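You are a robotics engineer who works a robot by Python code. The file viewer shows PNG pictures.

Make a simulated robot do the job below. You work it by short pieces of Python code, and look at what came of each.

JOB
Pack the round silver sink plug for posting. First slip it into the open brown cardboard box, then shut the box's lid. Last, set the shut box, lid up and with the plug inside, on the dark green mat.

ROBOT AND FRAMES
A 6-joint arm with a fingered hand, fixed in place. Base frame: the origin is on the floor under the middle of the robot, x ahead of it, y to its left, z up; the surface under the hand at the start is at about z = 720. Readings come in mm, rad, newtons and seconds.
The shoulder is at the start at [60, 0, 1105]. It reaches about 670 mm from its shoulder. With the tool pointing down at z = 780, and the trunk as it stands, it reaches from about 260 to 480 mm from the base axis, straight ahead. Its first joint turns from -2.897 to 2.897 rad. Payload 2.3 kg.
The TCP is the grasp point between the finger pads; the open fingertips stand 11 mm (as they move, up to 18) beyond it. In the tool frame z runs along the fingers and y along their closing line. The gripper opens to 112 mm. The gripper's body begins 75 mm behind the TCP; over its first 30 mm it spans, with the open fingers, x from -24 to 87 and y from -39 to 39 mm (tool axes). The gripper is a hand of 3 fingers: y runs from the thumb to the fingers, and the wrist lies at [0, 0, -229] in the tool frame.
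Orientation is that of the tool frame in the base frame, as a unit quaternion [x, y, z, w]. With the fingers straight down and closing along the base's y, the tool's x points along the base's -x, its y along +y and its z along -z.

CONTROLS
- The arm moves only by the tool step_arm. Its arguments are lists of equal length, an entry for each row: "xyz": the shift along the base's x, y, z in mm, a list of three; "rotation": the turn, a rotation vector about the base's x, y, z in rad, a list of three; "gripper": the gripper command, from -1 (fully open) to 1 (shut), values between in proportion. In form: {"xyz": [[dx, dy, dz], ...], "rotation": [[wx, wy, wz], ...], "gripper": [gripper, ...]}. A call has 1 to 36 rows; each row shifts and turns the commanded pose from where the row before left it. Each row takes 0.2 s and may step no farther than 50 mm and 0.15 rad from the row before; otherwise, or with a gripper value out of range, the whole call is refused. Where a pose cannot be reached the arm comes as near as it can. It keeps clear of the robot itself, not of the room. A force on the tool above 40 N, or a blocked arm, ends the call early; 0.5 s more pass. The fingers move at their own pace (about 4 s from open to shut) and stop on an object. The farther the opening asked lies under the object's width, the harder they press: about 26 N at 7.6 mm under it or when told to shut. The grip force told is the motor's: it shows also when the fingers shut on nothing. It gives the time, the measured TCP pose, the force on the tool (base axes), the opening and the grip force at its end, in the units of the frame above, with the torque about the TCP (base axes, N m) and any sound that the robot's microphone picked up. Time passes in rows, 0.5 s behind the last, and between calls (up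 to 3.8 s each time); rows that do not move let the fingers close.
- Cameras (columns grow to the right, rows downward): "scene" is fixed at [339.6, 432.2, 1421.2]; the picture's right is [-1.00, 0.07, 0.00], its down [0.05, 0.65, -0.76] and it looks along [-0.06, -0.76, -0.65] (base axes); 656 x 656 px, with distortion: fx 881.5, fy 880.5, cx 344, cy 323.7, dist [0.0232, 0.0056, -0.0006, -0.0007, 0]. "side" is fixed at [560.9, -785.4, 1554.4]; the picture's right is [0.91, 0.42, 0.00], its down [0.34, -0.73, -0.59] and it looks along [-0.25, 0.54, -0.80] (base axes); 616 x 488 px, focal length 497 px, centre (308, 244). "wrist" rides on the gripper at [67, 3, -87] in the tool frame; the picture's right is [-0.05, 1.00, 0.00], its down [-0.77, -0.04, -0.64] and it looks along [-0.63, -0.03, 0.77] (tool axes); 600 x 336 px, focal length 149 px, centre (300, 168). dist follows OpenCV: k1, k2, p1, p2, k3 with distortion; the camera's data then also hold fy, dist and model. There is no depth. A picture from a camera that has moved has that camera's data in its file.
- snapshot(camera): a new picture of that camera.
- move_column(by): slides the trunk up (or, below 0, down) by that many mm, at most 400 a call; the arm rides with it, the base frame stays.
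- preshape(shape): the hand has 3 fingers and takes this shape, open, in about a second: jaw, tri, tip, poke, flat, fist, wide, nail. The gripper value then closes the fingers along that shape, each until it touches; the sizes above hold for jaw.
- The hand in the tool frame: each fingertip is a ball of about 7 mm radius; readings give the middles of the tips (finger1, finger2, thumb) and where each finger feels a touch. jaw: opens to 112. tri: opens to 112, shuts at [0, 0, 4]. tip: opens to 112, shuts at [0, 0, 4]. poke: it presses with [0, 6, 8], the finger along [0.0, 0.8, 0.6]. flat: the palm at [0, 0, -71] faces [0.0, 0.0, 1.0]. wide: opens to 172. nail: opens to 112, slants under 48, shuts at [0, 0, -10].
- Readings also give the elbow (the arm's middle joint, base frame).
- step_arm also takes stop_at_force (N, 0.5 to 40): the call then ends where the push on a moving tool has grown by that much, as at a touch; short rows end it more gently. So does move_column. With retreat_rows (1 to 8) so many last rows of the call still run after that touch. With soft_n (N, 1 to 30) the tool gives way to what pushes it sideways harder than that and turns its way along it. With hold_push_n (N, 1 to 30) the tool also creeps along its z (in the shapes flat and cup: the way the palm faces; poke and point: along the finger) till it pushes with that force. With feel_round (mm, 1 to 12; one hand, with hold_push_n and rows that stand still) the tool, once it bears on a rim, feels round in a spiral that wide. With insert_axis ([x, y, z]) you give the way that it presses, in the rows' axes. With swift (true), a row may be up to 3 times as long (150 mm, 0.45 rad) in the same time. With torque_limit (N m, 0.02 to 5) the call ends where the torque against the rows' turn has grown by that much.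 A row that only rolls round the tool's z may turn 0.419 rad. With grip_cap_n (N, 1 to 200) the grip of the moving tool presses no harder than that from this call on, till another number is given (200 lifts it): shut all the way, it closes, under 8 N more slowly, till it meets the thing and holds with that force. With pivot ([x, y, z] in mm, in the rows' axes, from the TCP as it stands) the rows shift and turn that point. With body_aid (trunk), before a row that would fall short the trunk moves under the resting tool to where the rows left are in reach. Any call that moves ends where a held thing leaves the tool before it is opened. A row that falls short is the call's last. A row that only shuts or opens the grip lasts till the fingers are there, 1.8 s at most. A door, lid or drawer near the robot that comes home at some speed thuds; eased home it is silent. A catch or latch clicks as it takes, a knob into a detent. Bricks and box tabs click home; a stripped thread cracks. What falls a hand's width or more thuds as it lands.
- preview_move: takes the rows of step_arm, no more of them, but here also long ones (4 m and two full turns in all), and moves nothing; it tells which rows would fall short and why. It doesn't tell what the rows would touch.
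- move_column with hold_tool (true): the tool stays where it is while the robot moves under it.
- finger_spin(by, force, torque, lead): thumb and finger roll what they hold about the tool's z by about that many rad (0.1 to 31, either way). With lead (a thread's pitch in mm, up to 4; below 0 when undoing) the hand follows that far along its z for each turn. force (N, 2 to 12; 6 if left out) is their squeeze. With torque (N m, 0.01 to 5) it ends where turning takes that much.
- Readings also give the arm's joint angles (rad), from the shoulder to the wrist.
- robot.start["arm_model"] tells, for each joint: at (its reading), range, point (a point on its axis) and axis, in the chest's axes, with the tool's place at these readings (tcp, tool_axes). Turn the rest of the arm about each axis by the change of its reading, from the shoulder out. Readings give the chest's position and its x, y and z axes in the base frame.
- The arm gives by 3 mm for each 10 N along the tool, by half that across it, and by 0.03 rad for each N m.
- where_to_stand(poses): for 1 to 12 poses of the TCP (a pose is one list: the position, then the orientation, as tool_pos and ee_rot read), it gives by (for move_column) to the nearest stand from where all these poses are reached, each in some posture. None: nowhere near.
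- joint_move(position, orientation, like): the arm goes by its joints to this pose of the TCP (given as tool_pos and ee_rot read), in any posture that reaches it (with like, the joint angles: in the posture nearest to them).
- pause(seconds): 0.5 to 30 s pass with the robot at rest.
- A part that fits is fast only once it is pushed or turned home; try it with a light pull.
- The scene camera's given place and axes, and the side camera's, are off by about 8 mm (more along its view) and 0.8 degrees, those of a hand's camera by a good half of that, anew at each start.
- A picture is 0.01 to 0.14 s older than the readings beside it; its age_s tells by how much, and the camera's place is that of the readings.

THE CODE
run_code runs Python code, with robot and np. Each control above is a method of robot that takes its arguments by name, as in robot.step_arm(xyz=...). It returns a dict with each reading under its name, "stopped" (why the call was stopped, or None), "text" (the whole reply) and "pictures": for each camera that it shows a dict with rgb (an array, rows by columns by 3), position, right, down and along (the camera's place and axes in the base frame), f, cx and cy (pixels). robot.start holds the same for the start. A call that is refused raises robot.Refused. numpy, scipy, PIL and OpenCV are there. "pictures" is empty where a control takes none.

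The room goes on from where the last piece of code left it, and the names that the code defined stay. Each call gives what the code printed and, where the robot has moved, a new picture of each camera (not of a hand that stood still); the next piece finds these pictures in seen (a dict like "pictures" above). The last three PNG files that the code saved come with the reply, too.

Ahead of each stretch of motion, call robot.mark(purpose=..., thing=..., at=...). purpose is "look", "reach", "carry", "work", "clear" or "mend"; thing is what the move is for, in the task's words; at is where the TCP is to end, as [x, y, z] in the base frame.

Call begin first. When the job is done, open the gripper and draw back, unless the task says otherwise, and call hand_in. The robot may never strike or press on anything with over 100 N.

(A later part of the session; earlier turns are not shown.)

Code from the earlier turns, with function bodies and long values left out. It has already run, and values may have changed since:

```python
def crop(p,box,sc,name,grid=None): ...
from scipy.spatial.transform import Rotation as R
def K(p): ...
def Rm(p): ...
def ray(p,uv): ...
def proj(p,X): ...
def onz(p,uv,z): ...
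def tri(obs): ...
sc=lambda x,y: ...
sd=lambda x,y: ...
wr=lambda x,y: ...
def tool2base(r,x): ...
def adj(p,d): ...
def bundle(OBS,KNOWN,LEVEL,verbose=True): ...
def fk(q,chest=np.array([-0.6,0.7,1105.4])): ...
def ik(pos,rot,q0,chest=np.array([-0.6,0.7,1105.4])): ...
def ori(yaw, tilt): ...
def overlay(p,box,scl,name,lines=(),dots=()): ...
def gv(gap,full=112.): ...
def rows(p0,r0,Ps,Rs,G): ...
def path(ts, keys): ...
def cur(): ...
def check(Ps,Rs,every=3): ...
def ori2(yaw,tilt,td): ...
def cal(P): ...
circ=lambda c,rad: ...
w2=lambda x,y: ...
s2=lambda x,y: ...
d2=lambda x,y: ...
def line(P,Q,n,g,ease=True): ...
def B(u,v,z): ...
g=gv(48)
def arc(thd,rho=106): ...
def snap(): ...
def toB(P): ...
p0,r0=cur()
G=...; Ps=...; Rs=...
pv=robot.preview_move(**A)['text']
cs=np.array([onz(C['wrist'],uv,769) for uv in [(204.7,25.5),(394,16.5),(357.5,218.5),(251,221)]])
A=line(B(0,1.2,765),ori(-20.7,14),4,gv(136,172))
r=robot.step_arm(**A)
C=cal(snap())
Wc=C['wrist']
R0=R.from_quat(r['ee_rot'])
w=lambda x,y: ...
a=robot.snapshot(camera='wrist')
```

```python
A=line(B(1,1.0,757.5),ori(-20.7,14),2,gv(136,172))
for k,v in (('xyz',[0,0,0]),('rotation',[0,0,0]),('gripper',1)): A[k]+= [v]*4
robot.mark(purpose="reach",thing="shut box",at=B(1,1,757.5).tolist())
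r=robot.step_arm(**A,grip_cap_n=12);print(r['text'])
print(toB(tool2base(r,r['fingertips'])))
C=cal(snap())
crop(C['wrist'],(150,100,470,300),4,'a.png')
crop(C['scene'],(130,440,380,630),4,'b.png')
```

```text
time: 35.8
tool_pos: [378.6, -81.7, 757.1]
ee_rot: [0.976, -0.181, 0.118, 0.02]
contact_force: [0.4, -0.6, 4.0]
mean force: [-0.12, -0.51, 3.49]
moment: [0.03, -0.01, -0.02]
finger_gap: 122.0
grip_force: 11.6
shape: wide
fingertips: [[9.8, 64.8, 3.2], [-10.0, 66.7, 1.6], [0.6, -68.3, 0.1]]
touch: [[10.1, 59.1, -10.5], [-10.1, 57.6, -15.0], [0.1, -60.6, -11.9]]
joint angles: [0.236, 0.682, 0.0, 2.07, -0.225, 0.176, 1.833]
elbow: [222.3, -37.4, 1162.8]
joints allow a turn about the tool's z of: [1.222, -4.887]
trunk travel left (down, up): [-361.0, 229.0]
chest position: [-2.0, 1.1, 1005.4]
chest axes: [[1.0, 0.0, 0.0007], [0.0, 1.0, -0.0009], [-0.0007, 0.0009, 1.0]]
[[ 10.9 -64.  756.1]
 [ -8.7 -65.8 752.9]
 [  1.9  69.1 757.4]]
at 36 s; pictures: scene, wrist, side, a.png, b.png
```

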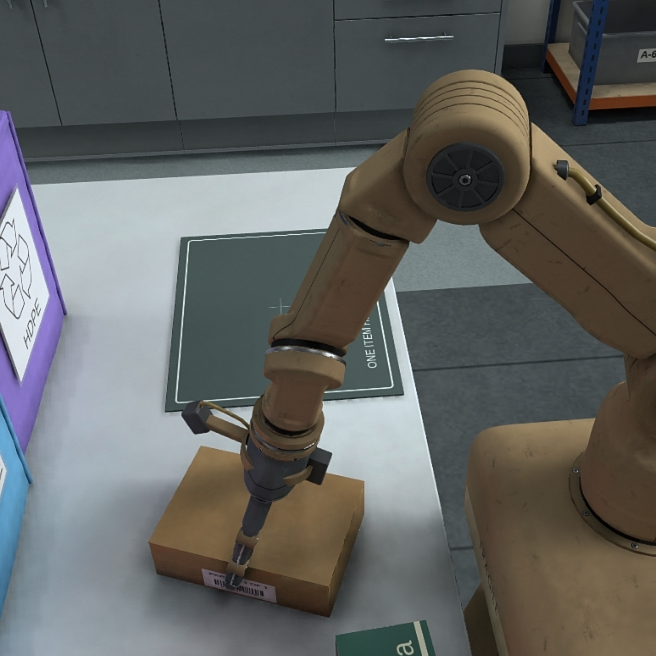

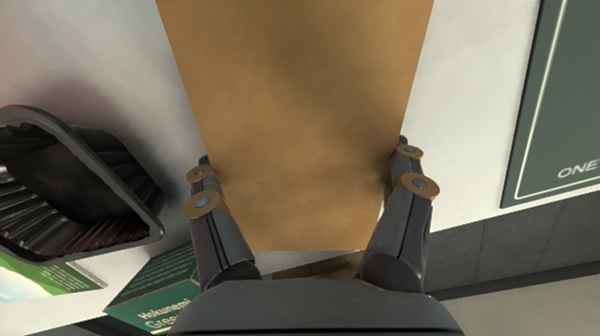

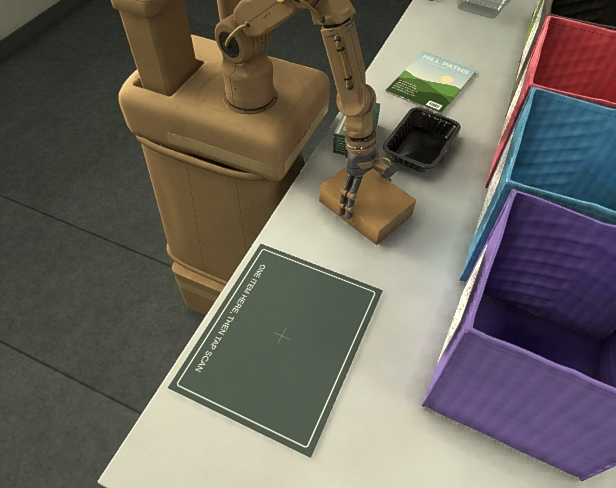

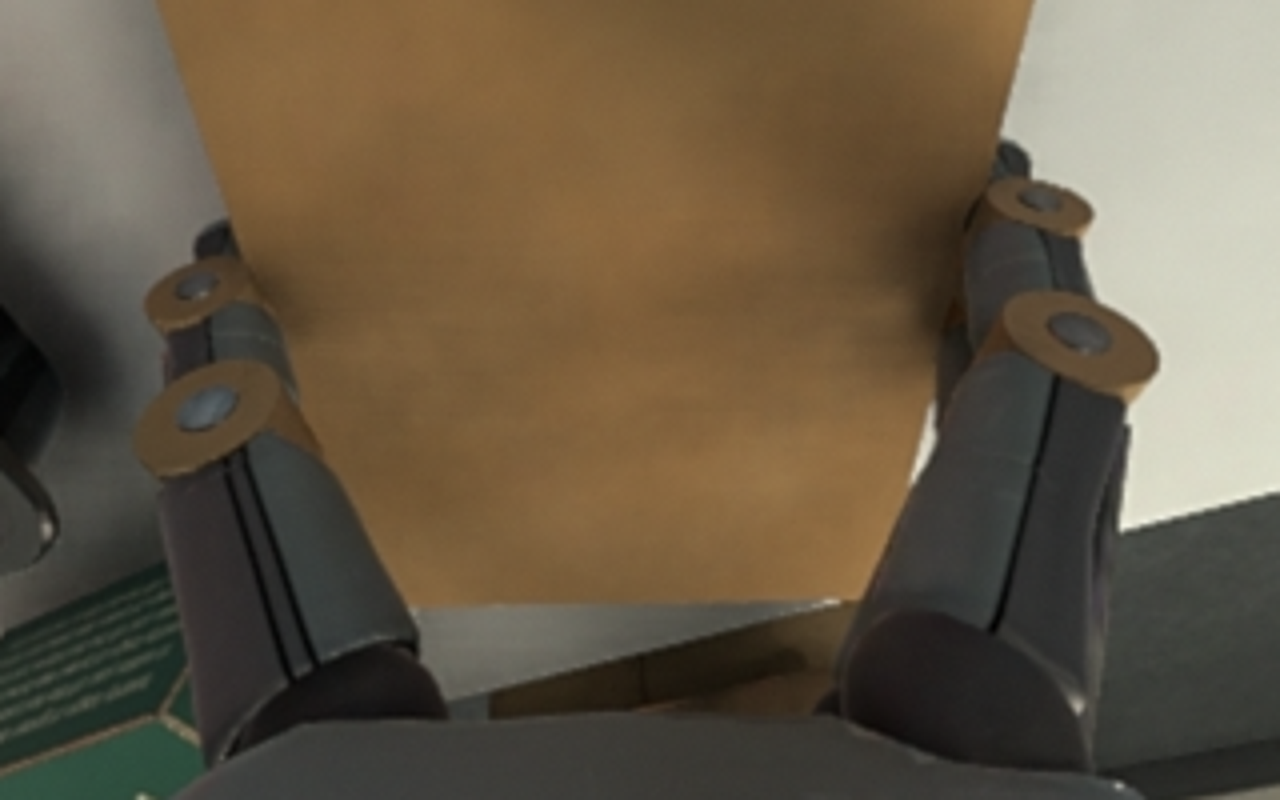

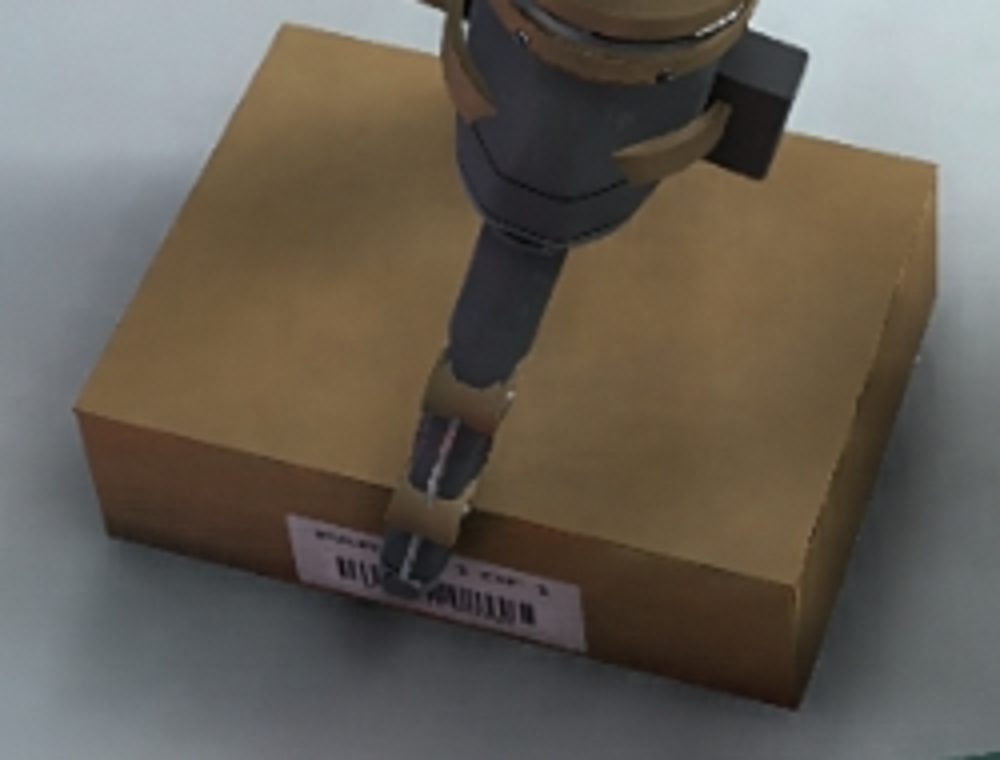

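```python
P10=dict(seen);r10=r
robot.mark(purpose="carry",thing="shut box",at=[338,-397,760])
r=robot.step_arm(xyz=[[0,0,3],[0,0,6],[0,-1,7],[0,-2,6]],rotation=[[0,0,0]]*4,gripper=[1]*4);print(r['text'])
C=cal(snap())
crop(C['wrist'],(150,100,470,300),4,'a.png')
crop(C['scene'],(130,420,380,630),4,'b.png')
```

```text
time: 37.1
tool_pos: [379.3, -86.4, 779.0]
ee_rot: [0.976, -0.181, 0.118, 0.021]
contact_force: [0.3, -0.8, -0.5]
moment: [-0.04, -0.03, -0.01]
finger_gap: 107.9
grip_force: 12.3
shape: wide
fingertips: [[9.8, 65.1, 2.5], [-9.8, 65.1, 3.7], [0.9, -67.9, 0.5]]
touch: [[9.9, 58.5, -6.9], [-9.7, 58.6, -11.2], [0.0, -62.0, -9.8]]
joint angles: [0.25, 0.607, 0.0, 2.073, -0.178, 0.257, 1.731]
elbow: [210.9, -34.4, 1177.2]
joints allow a turn about the tool's z of: [1.222, -4.712]
trunk travel left (down, up): [-361.0, 229.0]
chest position: [-1.6, 1.1, 1005.3]
chest axes: [[1.0, 0.0, 0.0003], [0.0, 1.0, -0.0008], [-0.0003, 0.0008, 1.0]]
at 37 s; pictures: scene, wrist, side, a.png, b.png
```

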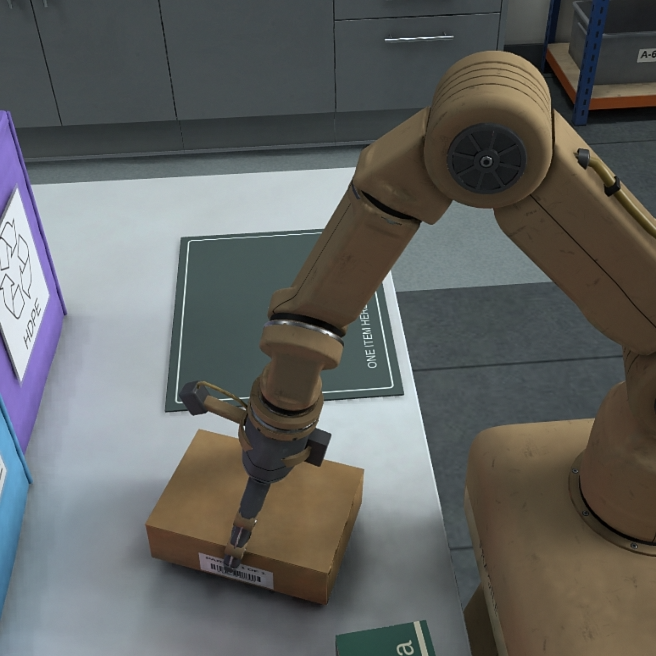

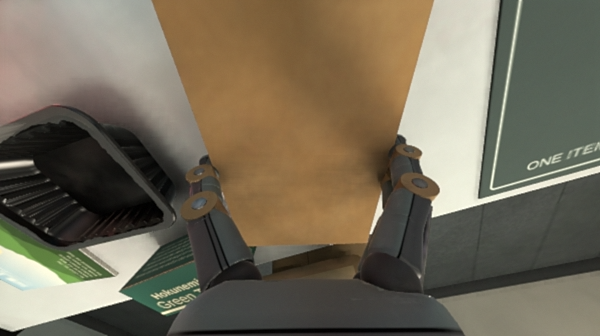

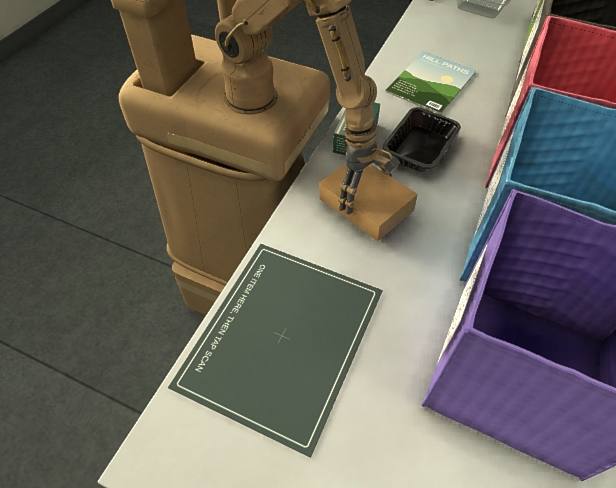

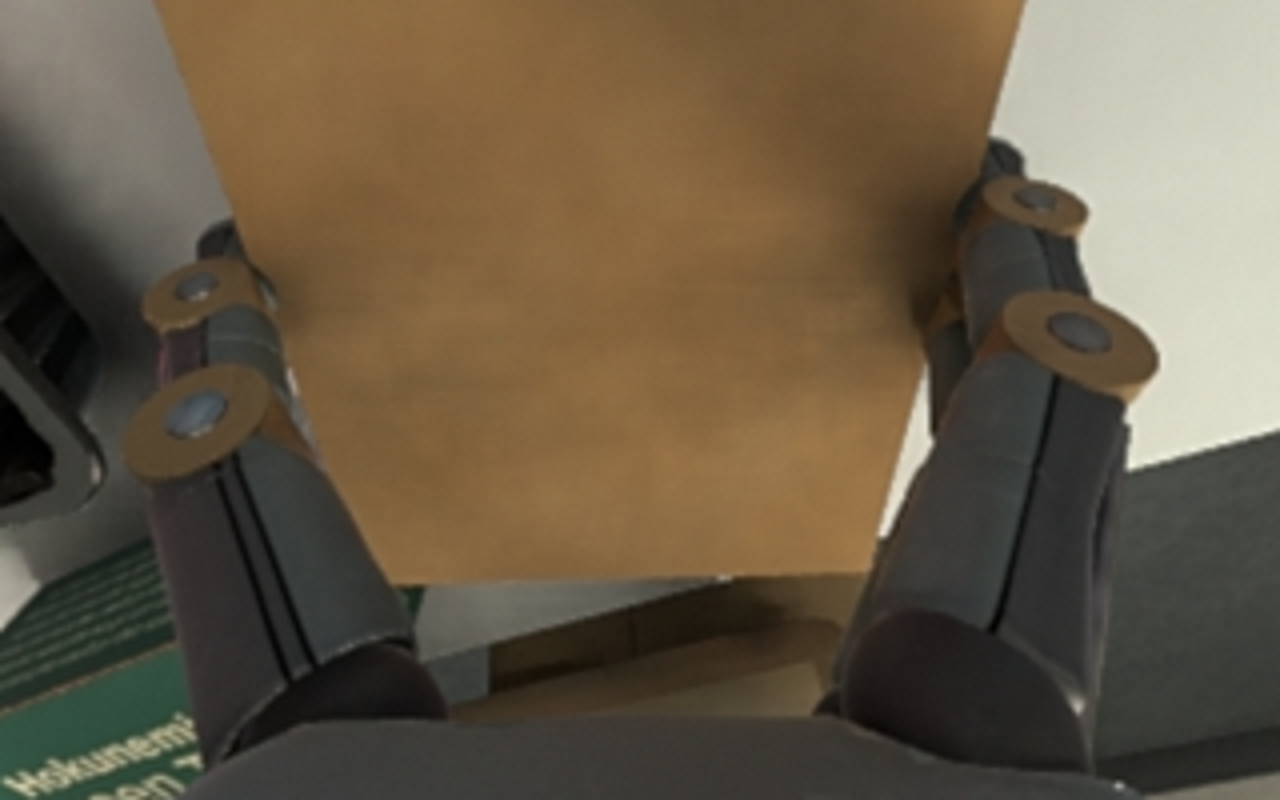

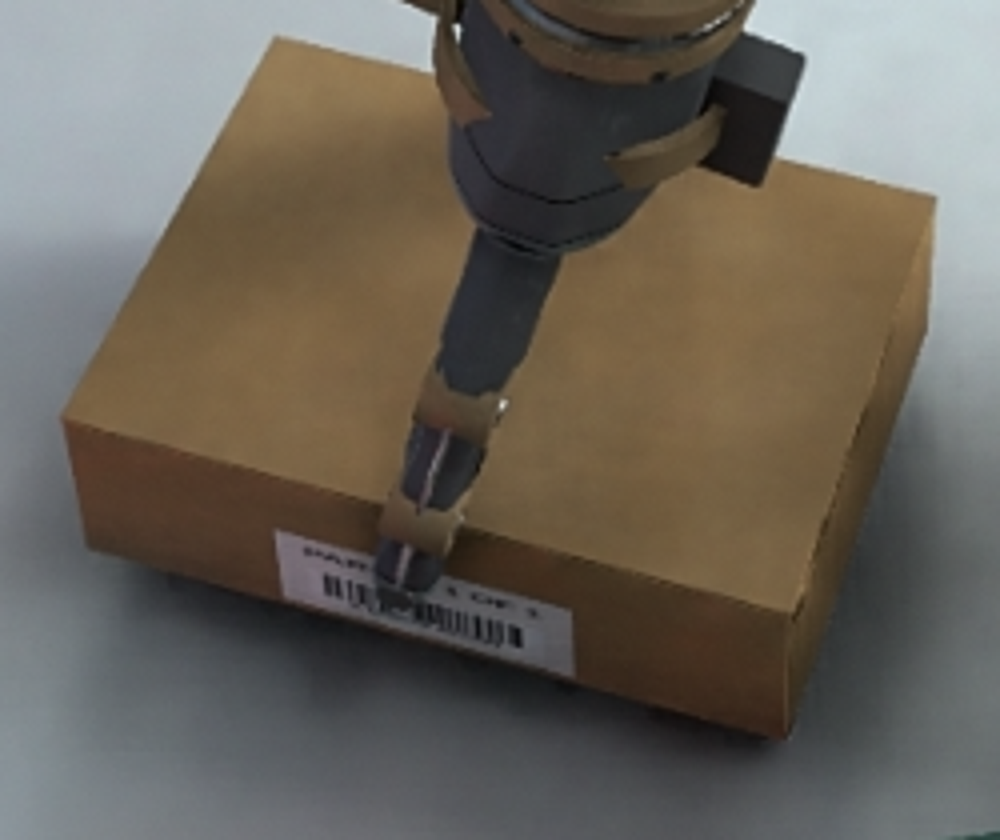

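```python
P11=dict(seen);r11=r
p0,r0=cur();n=15
u=np.arange(1,n+1)/n;e=3*u**2-2*u**3
end=np.array([339,-398,776.])
Ps=p0+(end-p0)*e[:,None];Ps[:,2]+=10*np.sin(np.pi*u)
Rs=[ori(-20.9+(-66+20.9)*a,13.8+0.2*a) for a in e]
A=rows(p0,r0,Ps,Rs,1);check(Ps,Rs)
pv=robot.preview_move(**rows(p0,r0,list(Ps)+[end-[0,0,20]],Rs+[Rs[-1]],1))['text'];print(pv)
if pv.startswith('every row'):
    robot.mark(purpose="carry",thing="shut box",at=[339,-398,762])
    r=robot.step_arm(**A);print(r['text'])
```

```text
0 [378.8 -90.4 781. ] [0.26, 0.6, 0.0, 2.06, -0.19, 0.28, 1.73] 0.0
3 [ 372.2 -141.1  785.9] [0.41, 0.61, 0.0, 2.0, -0.16, 0.34, 1.65] 0.0
6 [ 361.2 -226.6  787.6] [0.63, 0.71, -0.0, 1.78, -0.17, 0.47, 1.58] 0.0
9 [ 349.4 -317.2  785.4] [0.81, 0.9, -0.0, 1.4, -0.24, 0.7, 1.57] 0.0
12 [ 341.  -382.9  780.2] [0.91, 1.14, -0.0, 0.91, -0.33, 0.99, 1.54] 0.0
14 [ 339. -398.  776.] [0.93, 1.24, -0.0, 0.72, -0.36, 1.1, 1.52] 0.0
every row is in reach
fingertips at the last pose, as now bent (base frame): [[284.0, -433.0, 755.0], [275.0, -416.0, 750.0], [400.0, -369.0, 755.0]]
time: 40.6
tool_pos: [336.5, -396.6, 782.2]
ee_rot: [0.834, -0.538, 0.107, 0.059]
contact_force: [-2.8, 3.8, 11.2]
moment: [0.32, -0.6, 0.32]
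finger_gap: 107.3
grip_force: 12.0
shape: wide
fingertips: [[10.0, 53.5, 6.5], [-10.2, 56.9, 7.0], [0.1, -63.9, 3.1]]
touch: [[9.0, 48.9, 6.5], [-10.4, 51.3, 5.7], [-1.4, -64.1, 7.7]]
joint angles: [0.946, 1.218, 0.0, 0.756, -0.332, 1.086, 1.497]
elbow: [190.6, -182.7, 1055.2]
joints allow a turn about the tool's z of: [1.396, -4.538]
trunk travel left (down, up): [-361.0, 229.0]
chest position: [-2.0, 2.3, 1005.4]
chest axes: [[1.0, 0.0, 0.0019], [0.0, 1.0, -0.0015], [-0.0019, 0.0015, 1.0]]
at 41 s; pictures: scene, wrist, side
```

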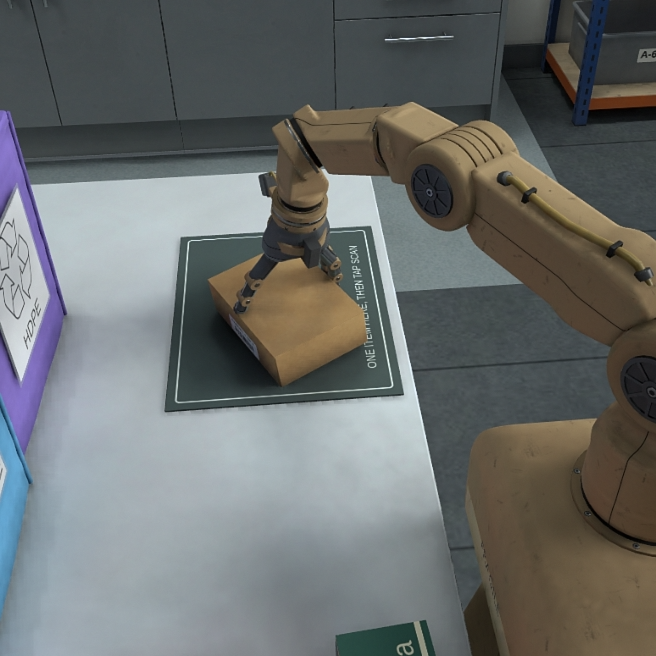

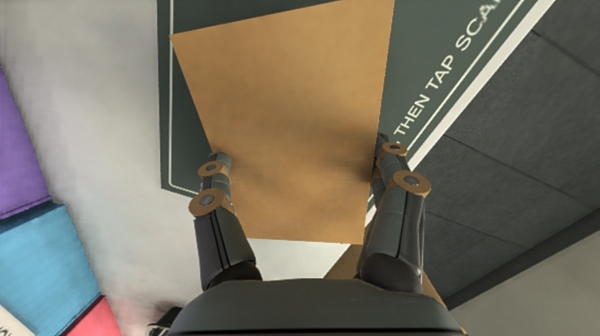

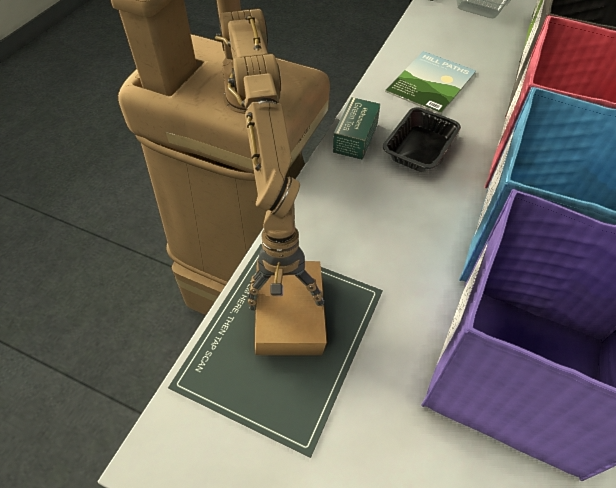

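```python
P12=dict(seen);r12=r;C=cal(seen)
tp=tool2base(r,r['fingertips']);print(tp,tool2base(r,r['touch']))
crop(C['scene'],(190,220,390,400),5,'a.png')
crop(C['wrist'],(140,0,460,280),4,'b.png')
crop(C['side'],(230,240,350,370),8,'c.png')
```

```text
[[ 292.5 -429.   777.4]
 [ 281.5 -412.6  772. ]
 [ 395.1 -370.9  780.3]] [[ 296.3 -426.2  777.3]
 [ 286.3 -409.9  773.3]
 [ 395.2 -370.5  775.5]]
at 41 s; pictures: a.png, b.png, c.png
```

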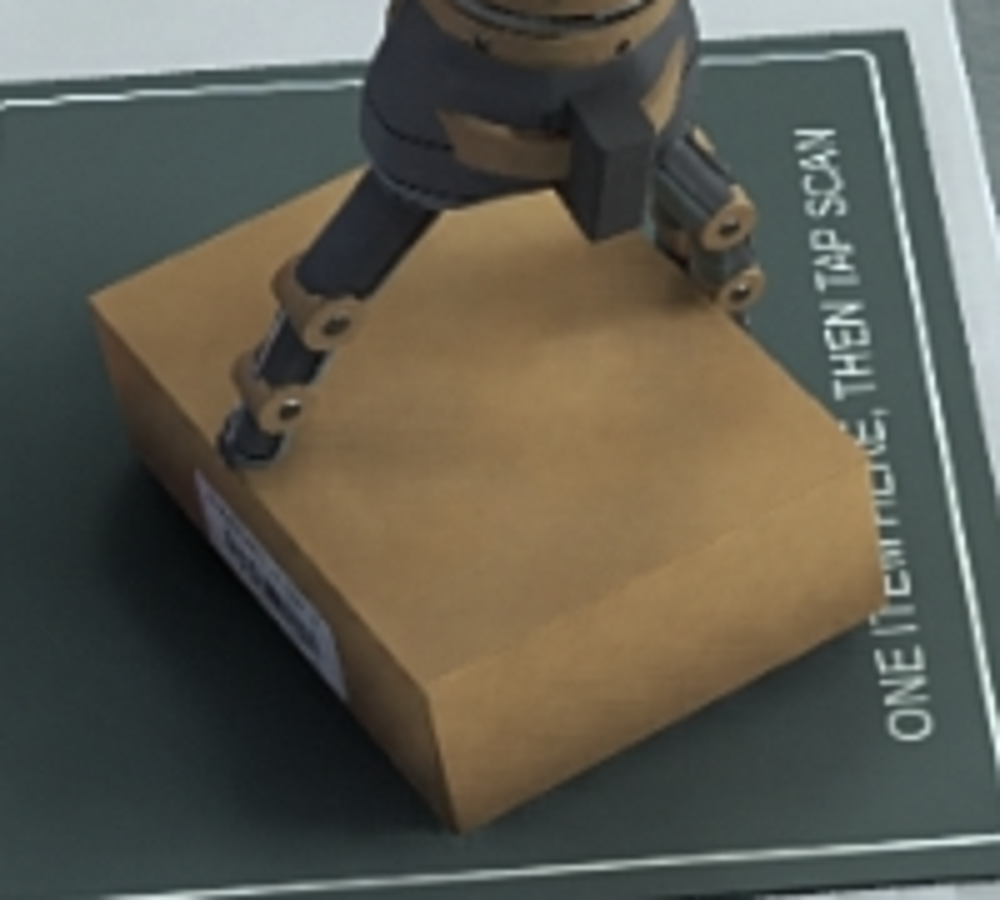

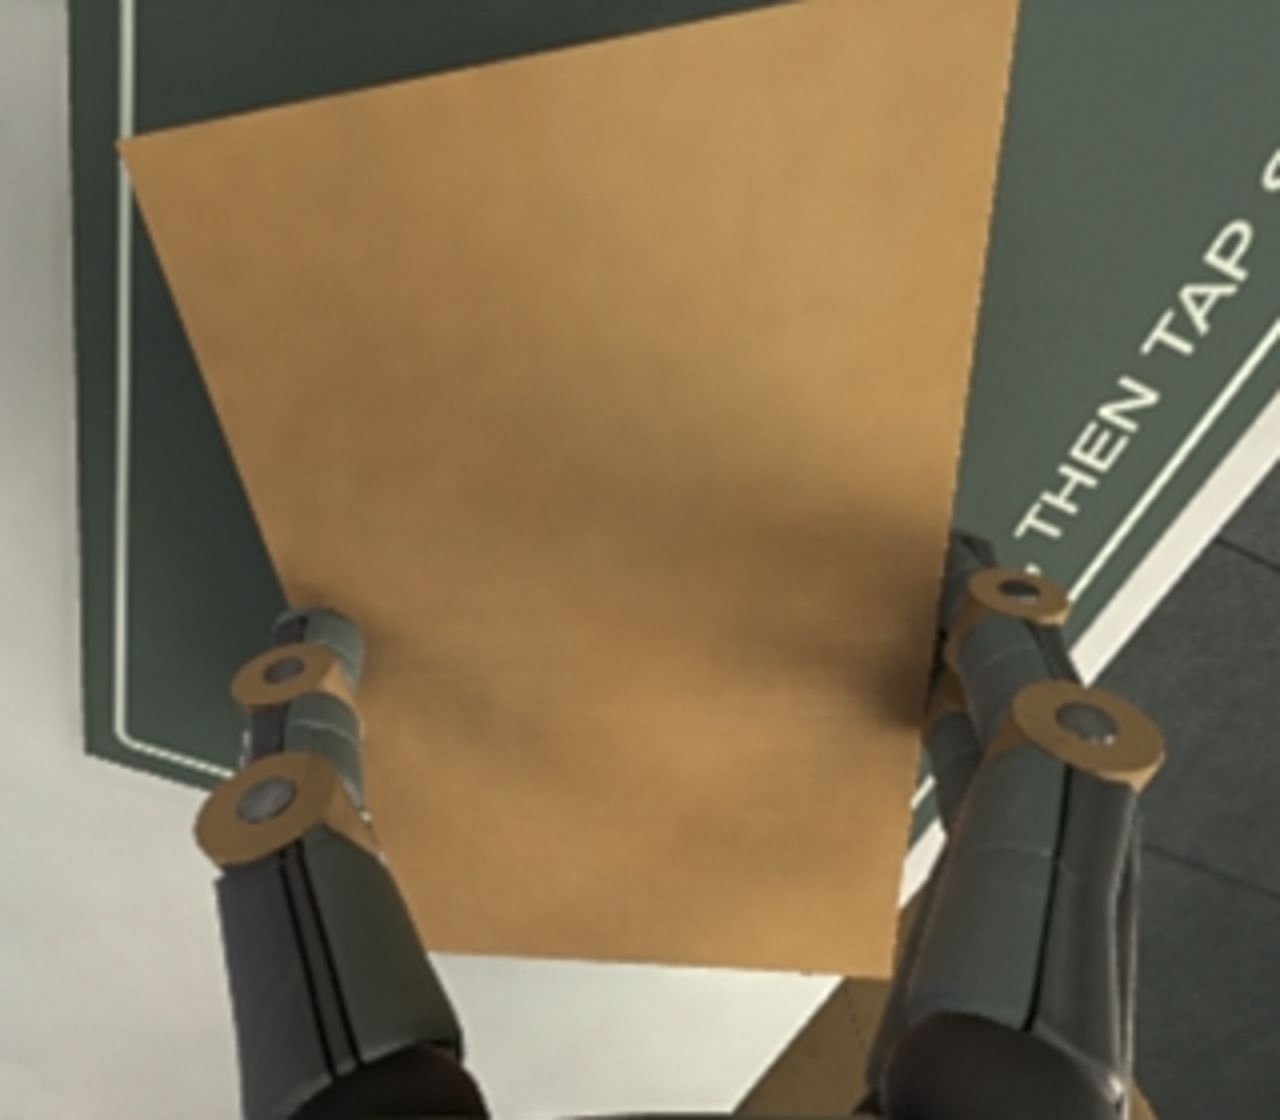

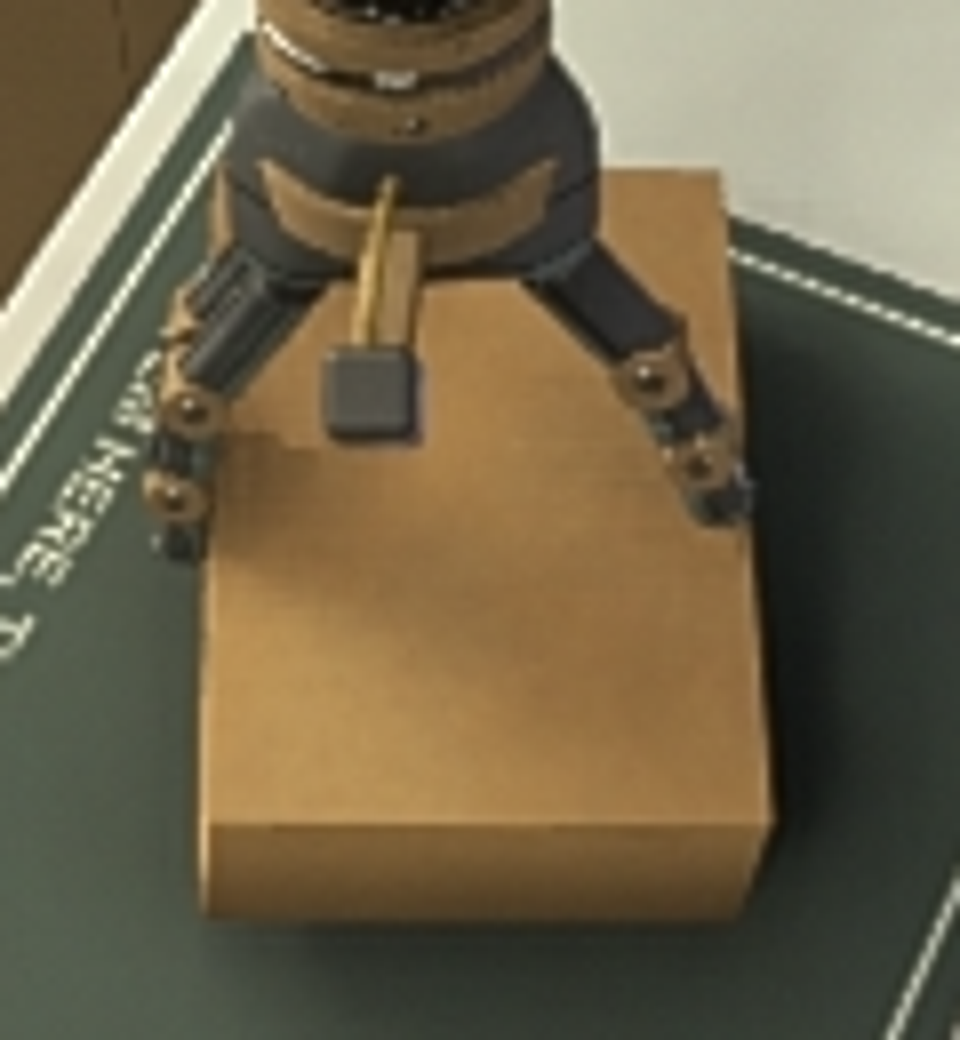

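```python
a=lambda x,y:(C['scene'],(190+x/5,220+y/5));b=lambda x,y:(C['wrist'],(140+x/4,y/4));c=lambda x,y:(C['side'],(230+x/8,240+y/8))
ff=tri([a(87,298),b(115,145),c(777,824)]);fn=tri([a(425,690),c(720,171)]);hn=tri([a(868,462),b(890,978)]);print(ff,fn,hn,sep='\n')
print('bottom front far',tri([a(130,448),c(740,918)]))
print('bottom front near',onz(*a(460,832),720.3))
```

```text
(array([ 438.2, -435.5,  771.3]), [[-0.4, -0.4], [1.7, 1.3], [0.1, -0.0]])
(array([ 358.4, -285.8,  770.5]), [[0.1, -0.1], [0.1, 0.0]])
(array([ 253.9, -339.7,  783.7]), [[0.5, -0.5], [-0.9, -0.4]])
bottom front far (array([ 432.1, -437.4,  720.7]), [[0.3, -0.1], [0.2, 0.0]])
bottom front near [ 353.4 -291.3  720.3]
at 41 s; pictures: none, as the robot has not moved
```

```python
p0,r0=cur()
piv=np.array([392.8,-364.3,720.5]);ax=np.array([0.474,-0.88,0]);ang=np.radians(6.3)
wts=np.array([.15,.25,.25,.22,.13])
endp=piv+R.from_rotvec(ax*ang).apply(p0-piv);print(endp)
robot.mark(purpose="mend",thing="shut box",at=endp.tolist())
r=robot.step_arm(xyz=[[0,0,2.5*k] for k in wts],rotation=[(ax*ang*k).tolist() for k in wts],gripper=[1]*5,pivot=(piv-p0).tolist(),grip_cap_n=6);print(r['text'])
C=cal(snap())
print(tool2base(r,r['fingertips']))
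crop(C['scene'],(190,220,390,400),5,'a.png')
crop(C['side'],(230,240,350,370),8,'c.png')
```

```text
[ 330.9 -399.6  774.7]
time: 42.1
tool_pos: [332.6, -401.2, 774.1]
ee_rot: [0.829, -0.543, 0.135, 0.013]
contact_force: [0.1, 2.0, 5.7]
moment: [0.22, -0.44, 0.12]
finger_gap: 104.4
grip_force: 6.3
shape: wide
fingertips: [[10.2, 53.6, 4.8], [-10.2, 56.9, 7.0], [0.7, -63.0, 2.9]]
touch: [[8.9, 48.8, 6.7], [-9.8, 51.2, 6.0], [-1.9, -65.3, 8.5]]
joint angles: [1.014, 1.208, 0.0, 0.815, -0.157, 1.012, 1.384]
elbow: [180.2, -191.9, 1058.9]
joints allow a turn about the tool's z of: [1.571, -4.363]
trunk travel left (down, up): [-361.0, 229.0]
chest position: [-2.5, 0.4, 1005.6]
chest axes: [[1.0, 0.0, 0.0012], [0.0, 1.0, -0.0007], [-0.0012, 0.0007, 1.0]]
[[ 289.  -433.1  765.2]
 [ 278.8 -416.6  757.8]
 [ 390.4 -376.5  779.3]]
at 42 s; pictures: scene, wrist, side, a.png, c.png
```

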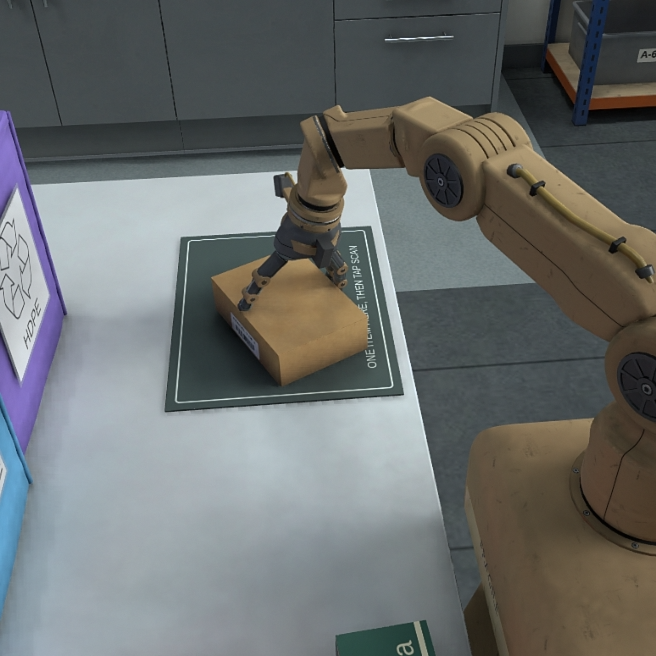

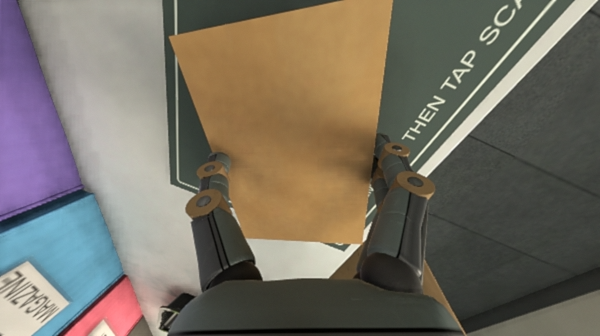

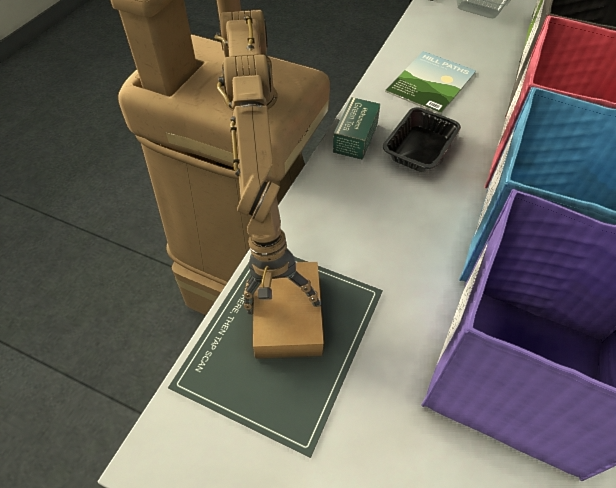

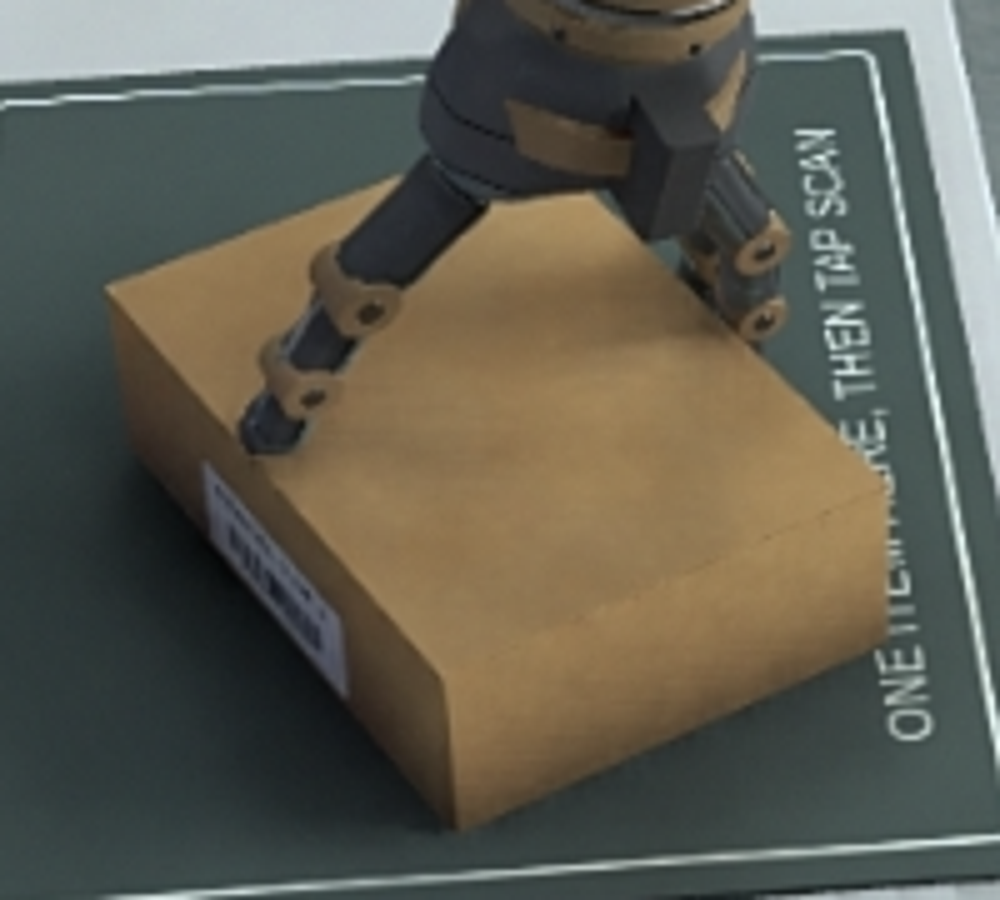

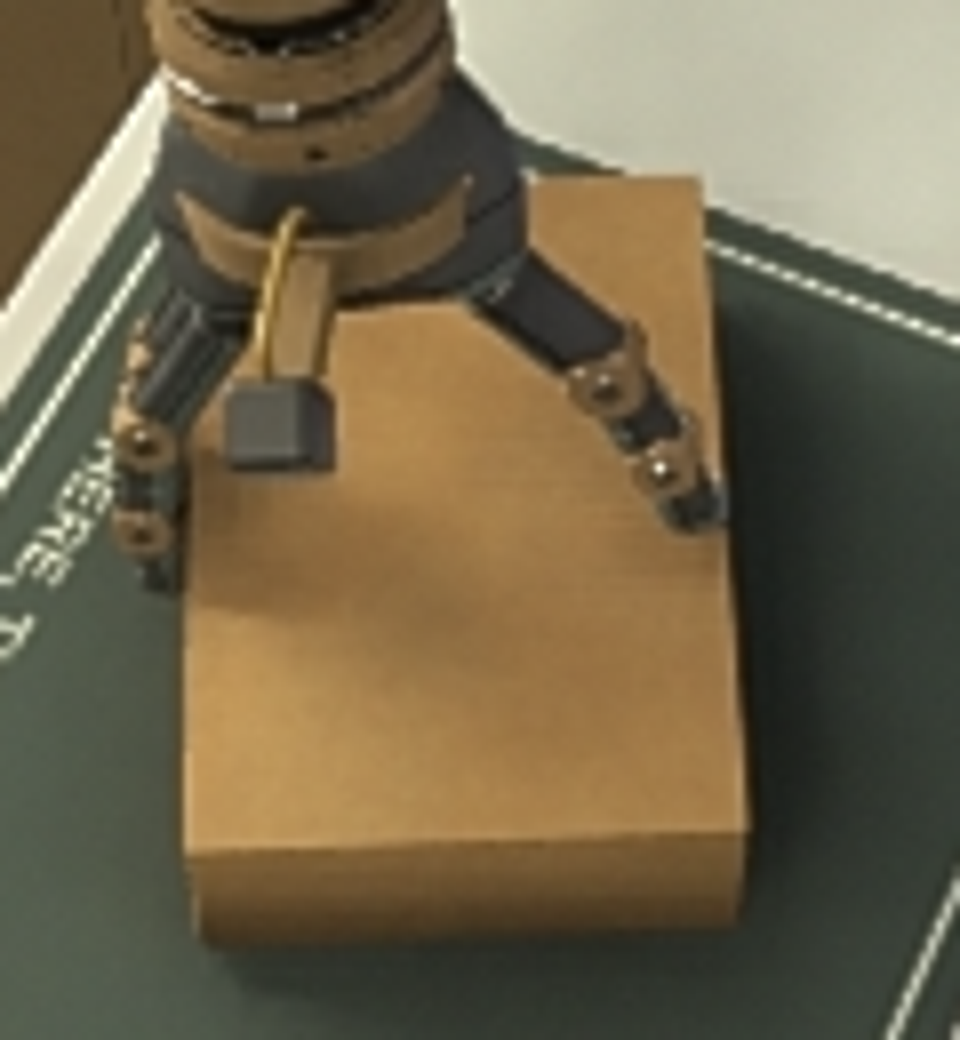

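```python
robot.mark(purpose="clear",thing="shut box",at=[295,-345,905])
r=robot.step_arm(xyz=[[0,0,0]],rotation=[[0,0,0]],gripper=[-1]);print(r['text'])
if r['finger_gap']>135 and not r.get('touch'):
    p0,r0=cur();n=8
    u=np.arange(1,n+1)/n;e=0.5*u+0.5*(3*u**2-2*u**3)
    end=np.array([295,-345,905.]);Ps=p0+(end-p0)*np.c_[e**1.5,e**1.5,e]
    A=rows(p0,r0,Ps,[r0]*n,-1)
    pv=robot.preview_move(**A)['text'];print(pv)
    if pv.startswith('every row'):
        r=robot.step_arm(**A);print(r['text'])
C=cal(snap())
crop(C['scene'],(160,210,410,420),4,'a.png')
crop(C['side'],(160,230,390,465),4,'c.png')
```

```text
time: 44.6
tool_pos: [332.7, -401.5, 774.6]
ee_rot: [0.829, -0.544, 0.128, 0.019]
contact_force: [0.3, -0.2, 0.5]
mean force: [-0.43, -0.01, 0.78]
moment: [-0.02, -0.03, 0.02]
finger_gap: 172.1
grip_force: 0.1
shape: wide
fingertips: [[10.0, 92.9, -18.0], [-9.3, 92.3, -18.6], [-0.9, -93.4, -19.4]]
joint angles: [1.005, 1.208, 0.0, 0.806, -0.183, 1.026, 1.4]
elbow: [180.3, -188.5, 1057.5]
joints allow a turn about the tool's z of: [1.571, -4.363]
trunk travel left (down, up): [-360.0, 230.0]
chest position: [-0.4, 0.4, 1004.7]
chest axes: [[1.0, 0.0, 0.0005], [0.0, 1.0, 0.0001], [-0.0005, -0.0001, 1.0]]
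every row is in reach
fingertips at the last pose, as now bent (base frame): [[211.0, -388.0, 911.0], [203.0, -370.0, 906.0], [375.0, -302.0, 929.0]]
time: 46.6
tool_pos: [293.9, -341.8, 899.8]
ee_rot: [0.829, -0.543, 0.129, 0.02]
contact_force: [-0.1, -0.2, 0.7]
moment: [-0.03, 0.03, 0.0]
finger_gap: 172.1
grip_force: 0.1
shape: wide
fingertips: [[10.0, 92.9, -18.0], [-9.3, 92.3, -18.6], [-0.9, -93.4, -19.4]]
joint angles: [1.009, 0.595, 0.0, 1.386, -0.195, 1.063, 1.389]
elbow: [142.3, -126.4, 1177.1]
joints allow a turn about the tool's z of: [1.571, -4.363]
trunk travel left (down, up): [-360.0, 230.0]
chest position: [-0.6, 0.7, 1004.7]
chest axes: [[1.0, 0.0, 0.0007], [0.0, 1.0, -0.0002], [-0.0007, 0.0002, 1.0]]
at 47 s; pictures: scene, wrist, side, a.png, c.png
```

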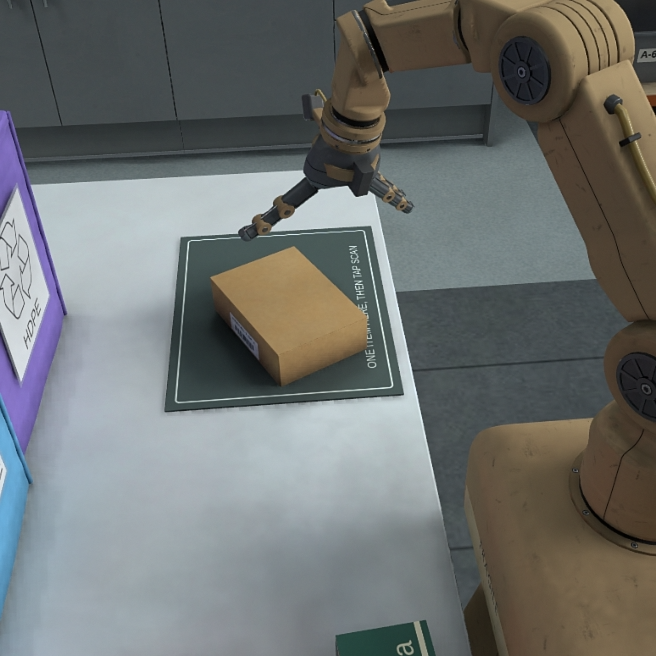

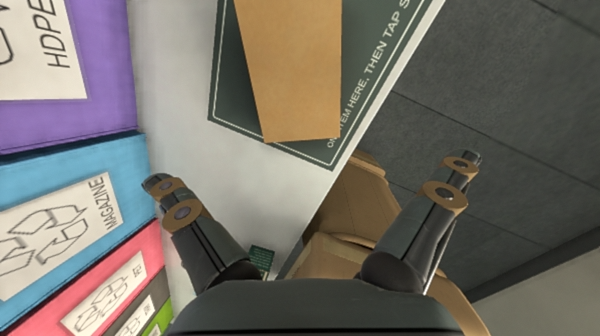

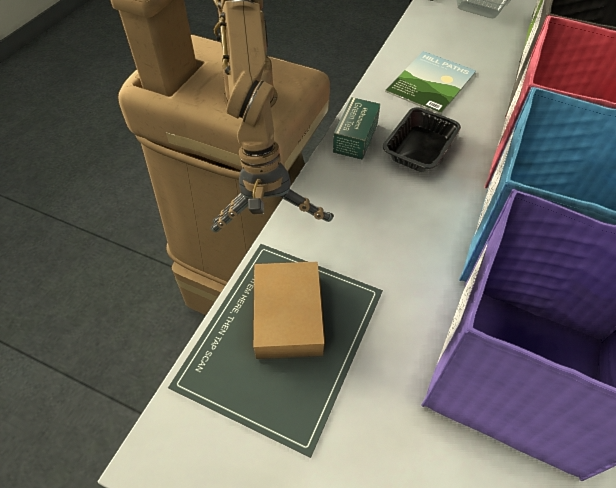

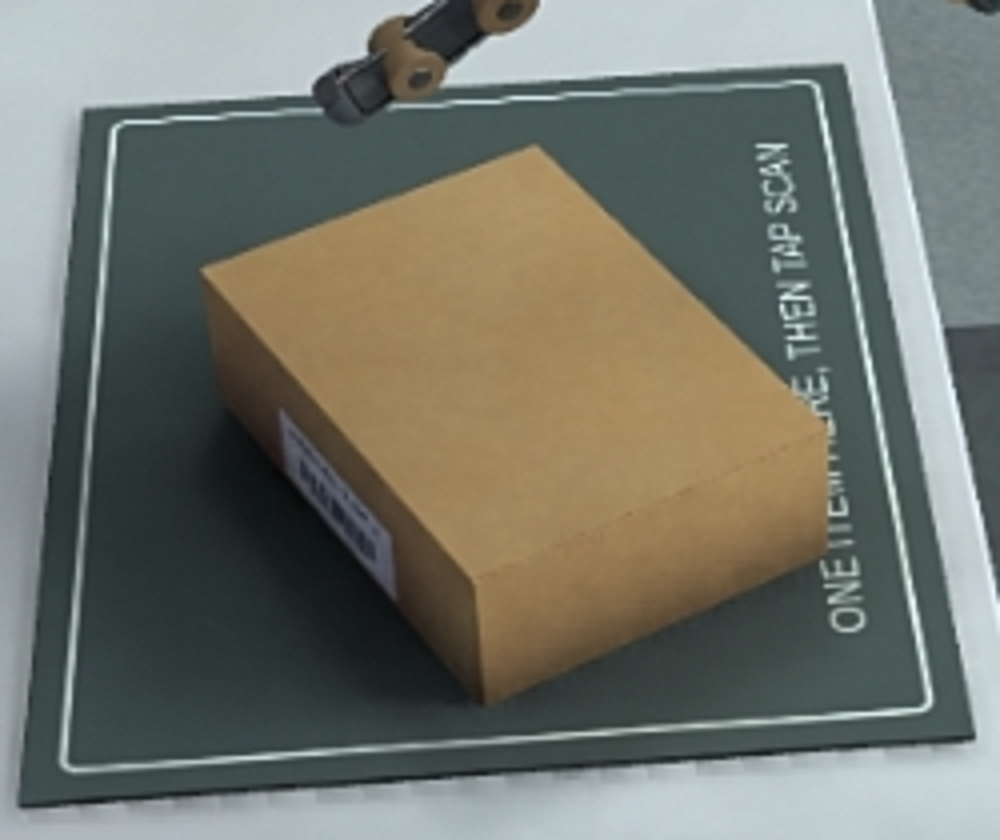

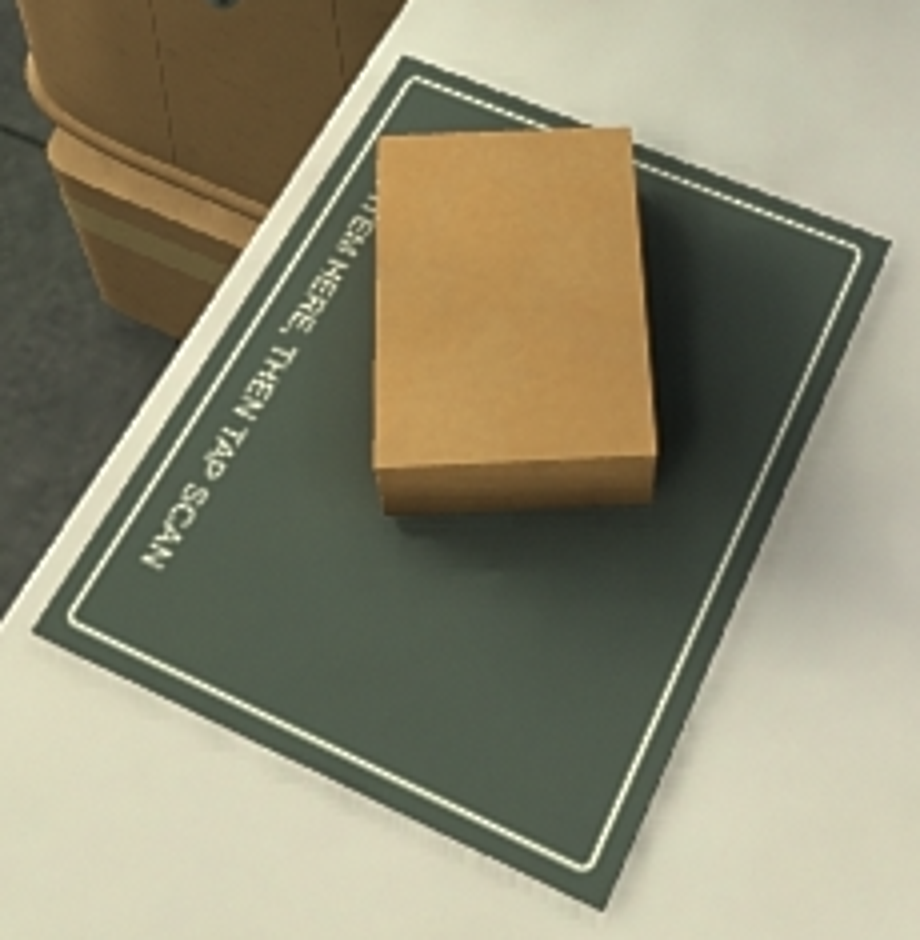

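Request:
hand_in()

```text
Handed in.
```

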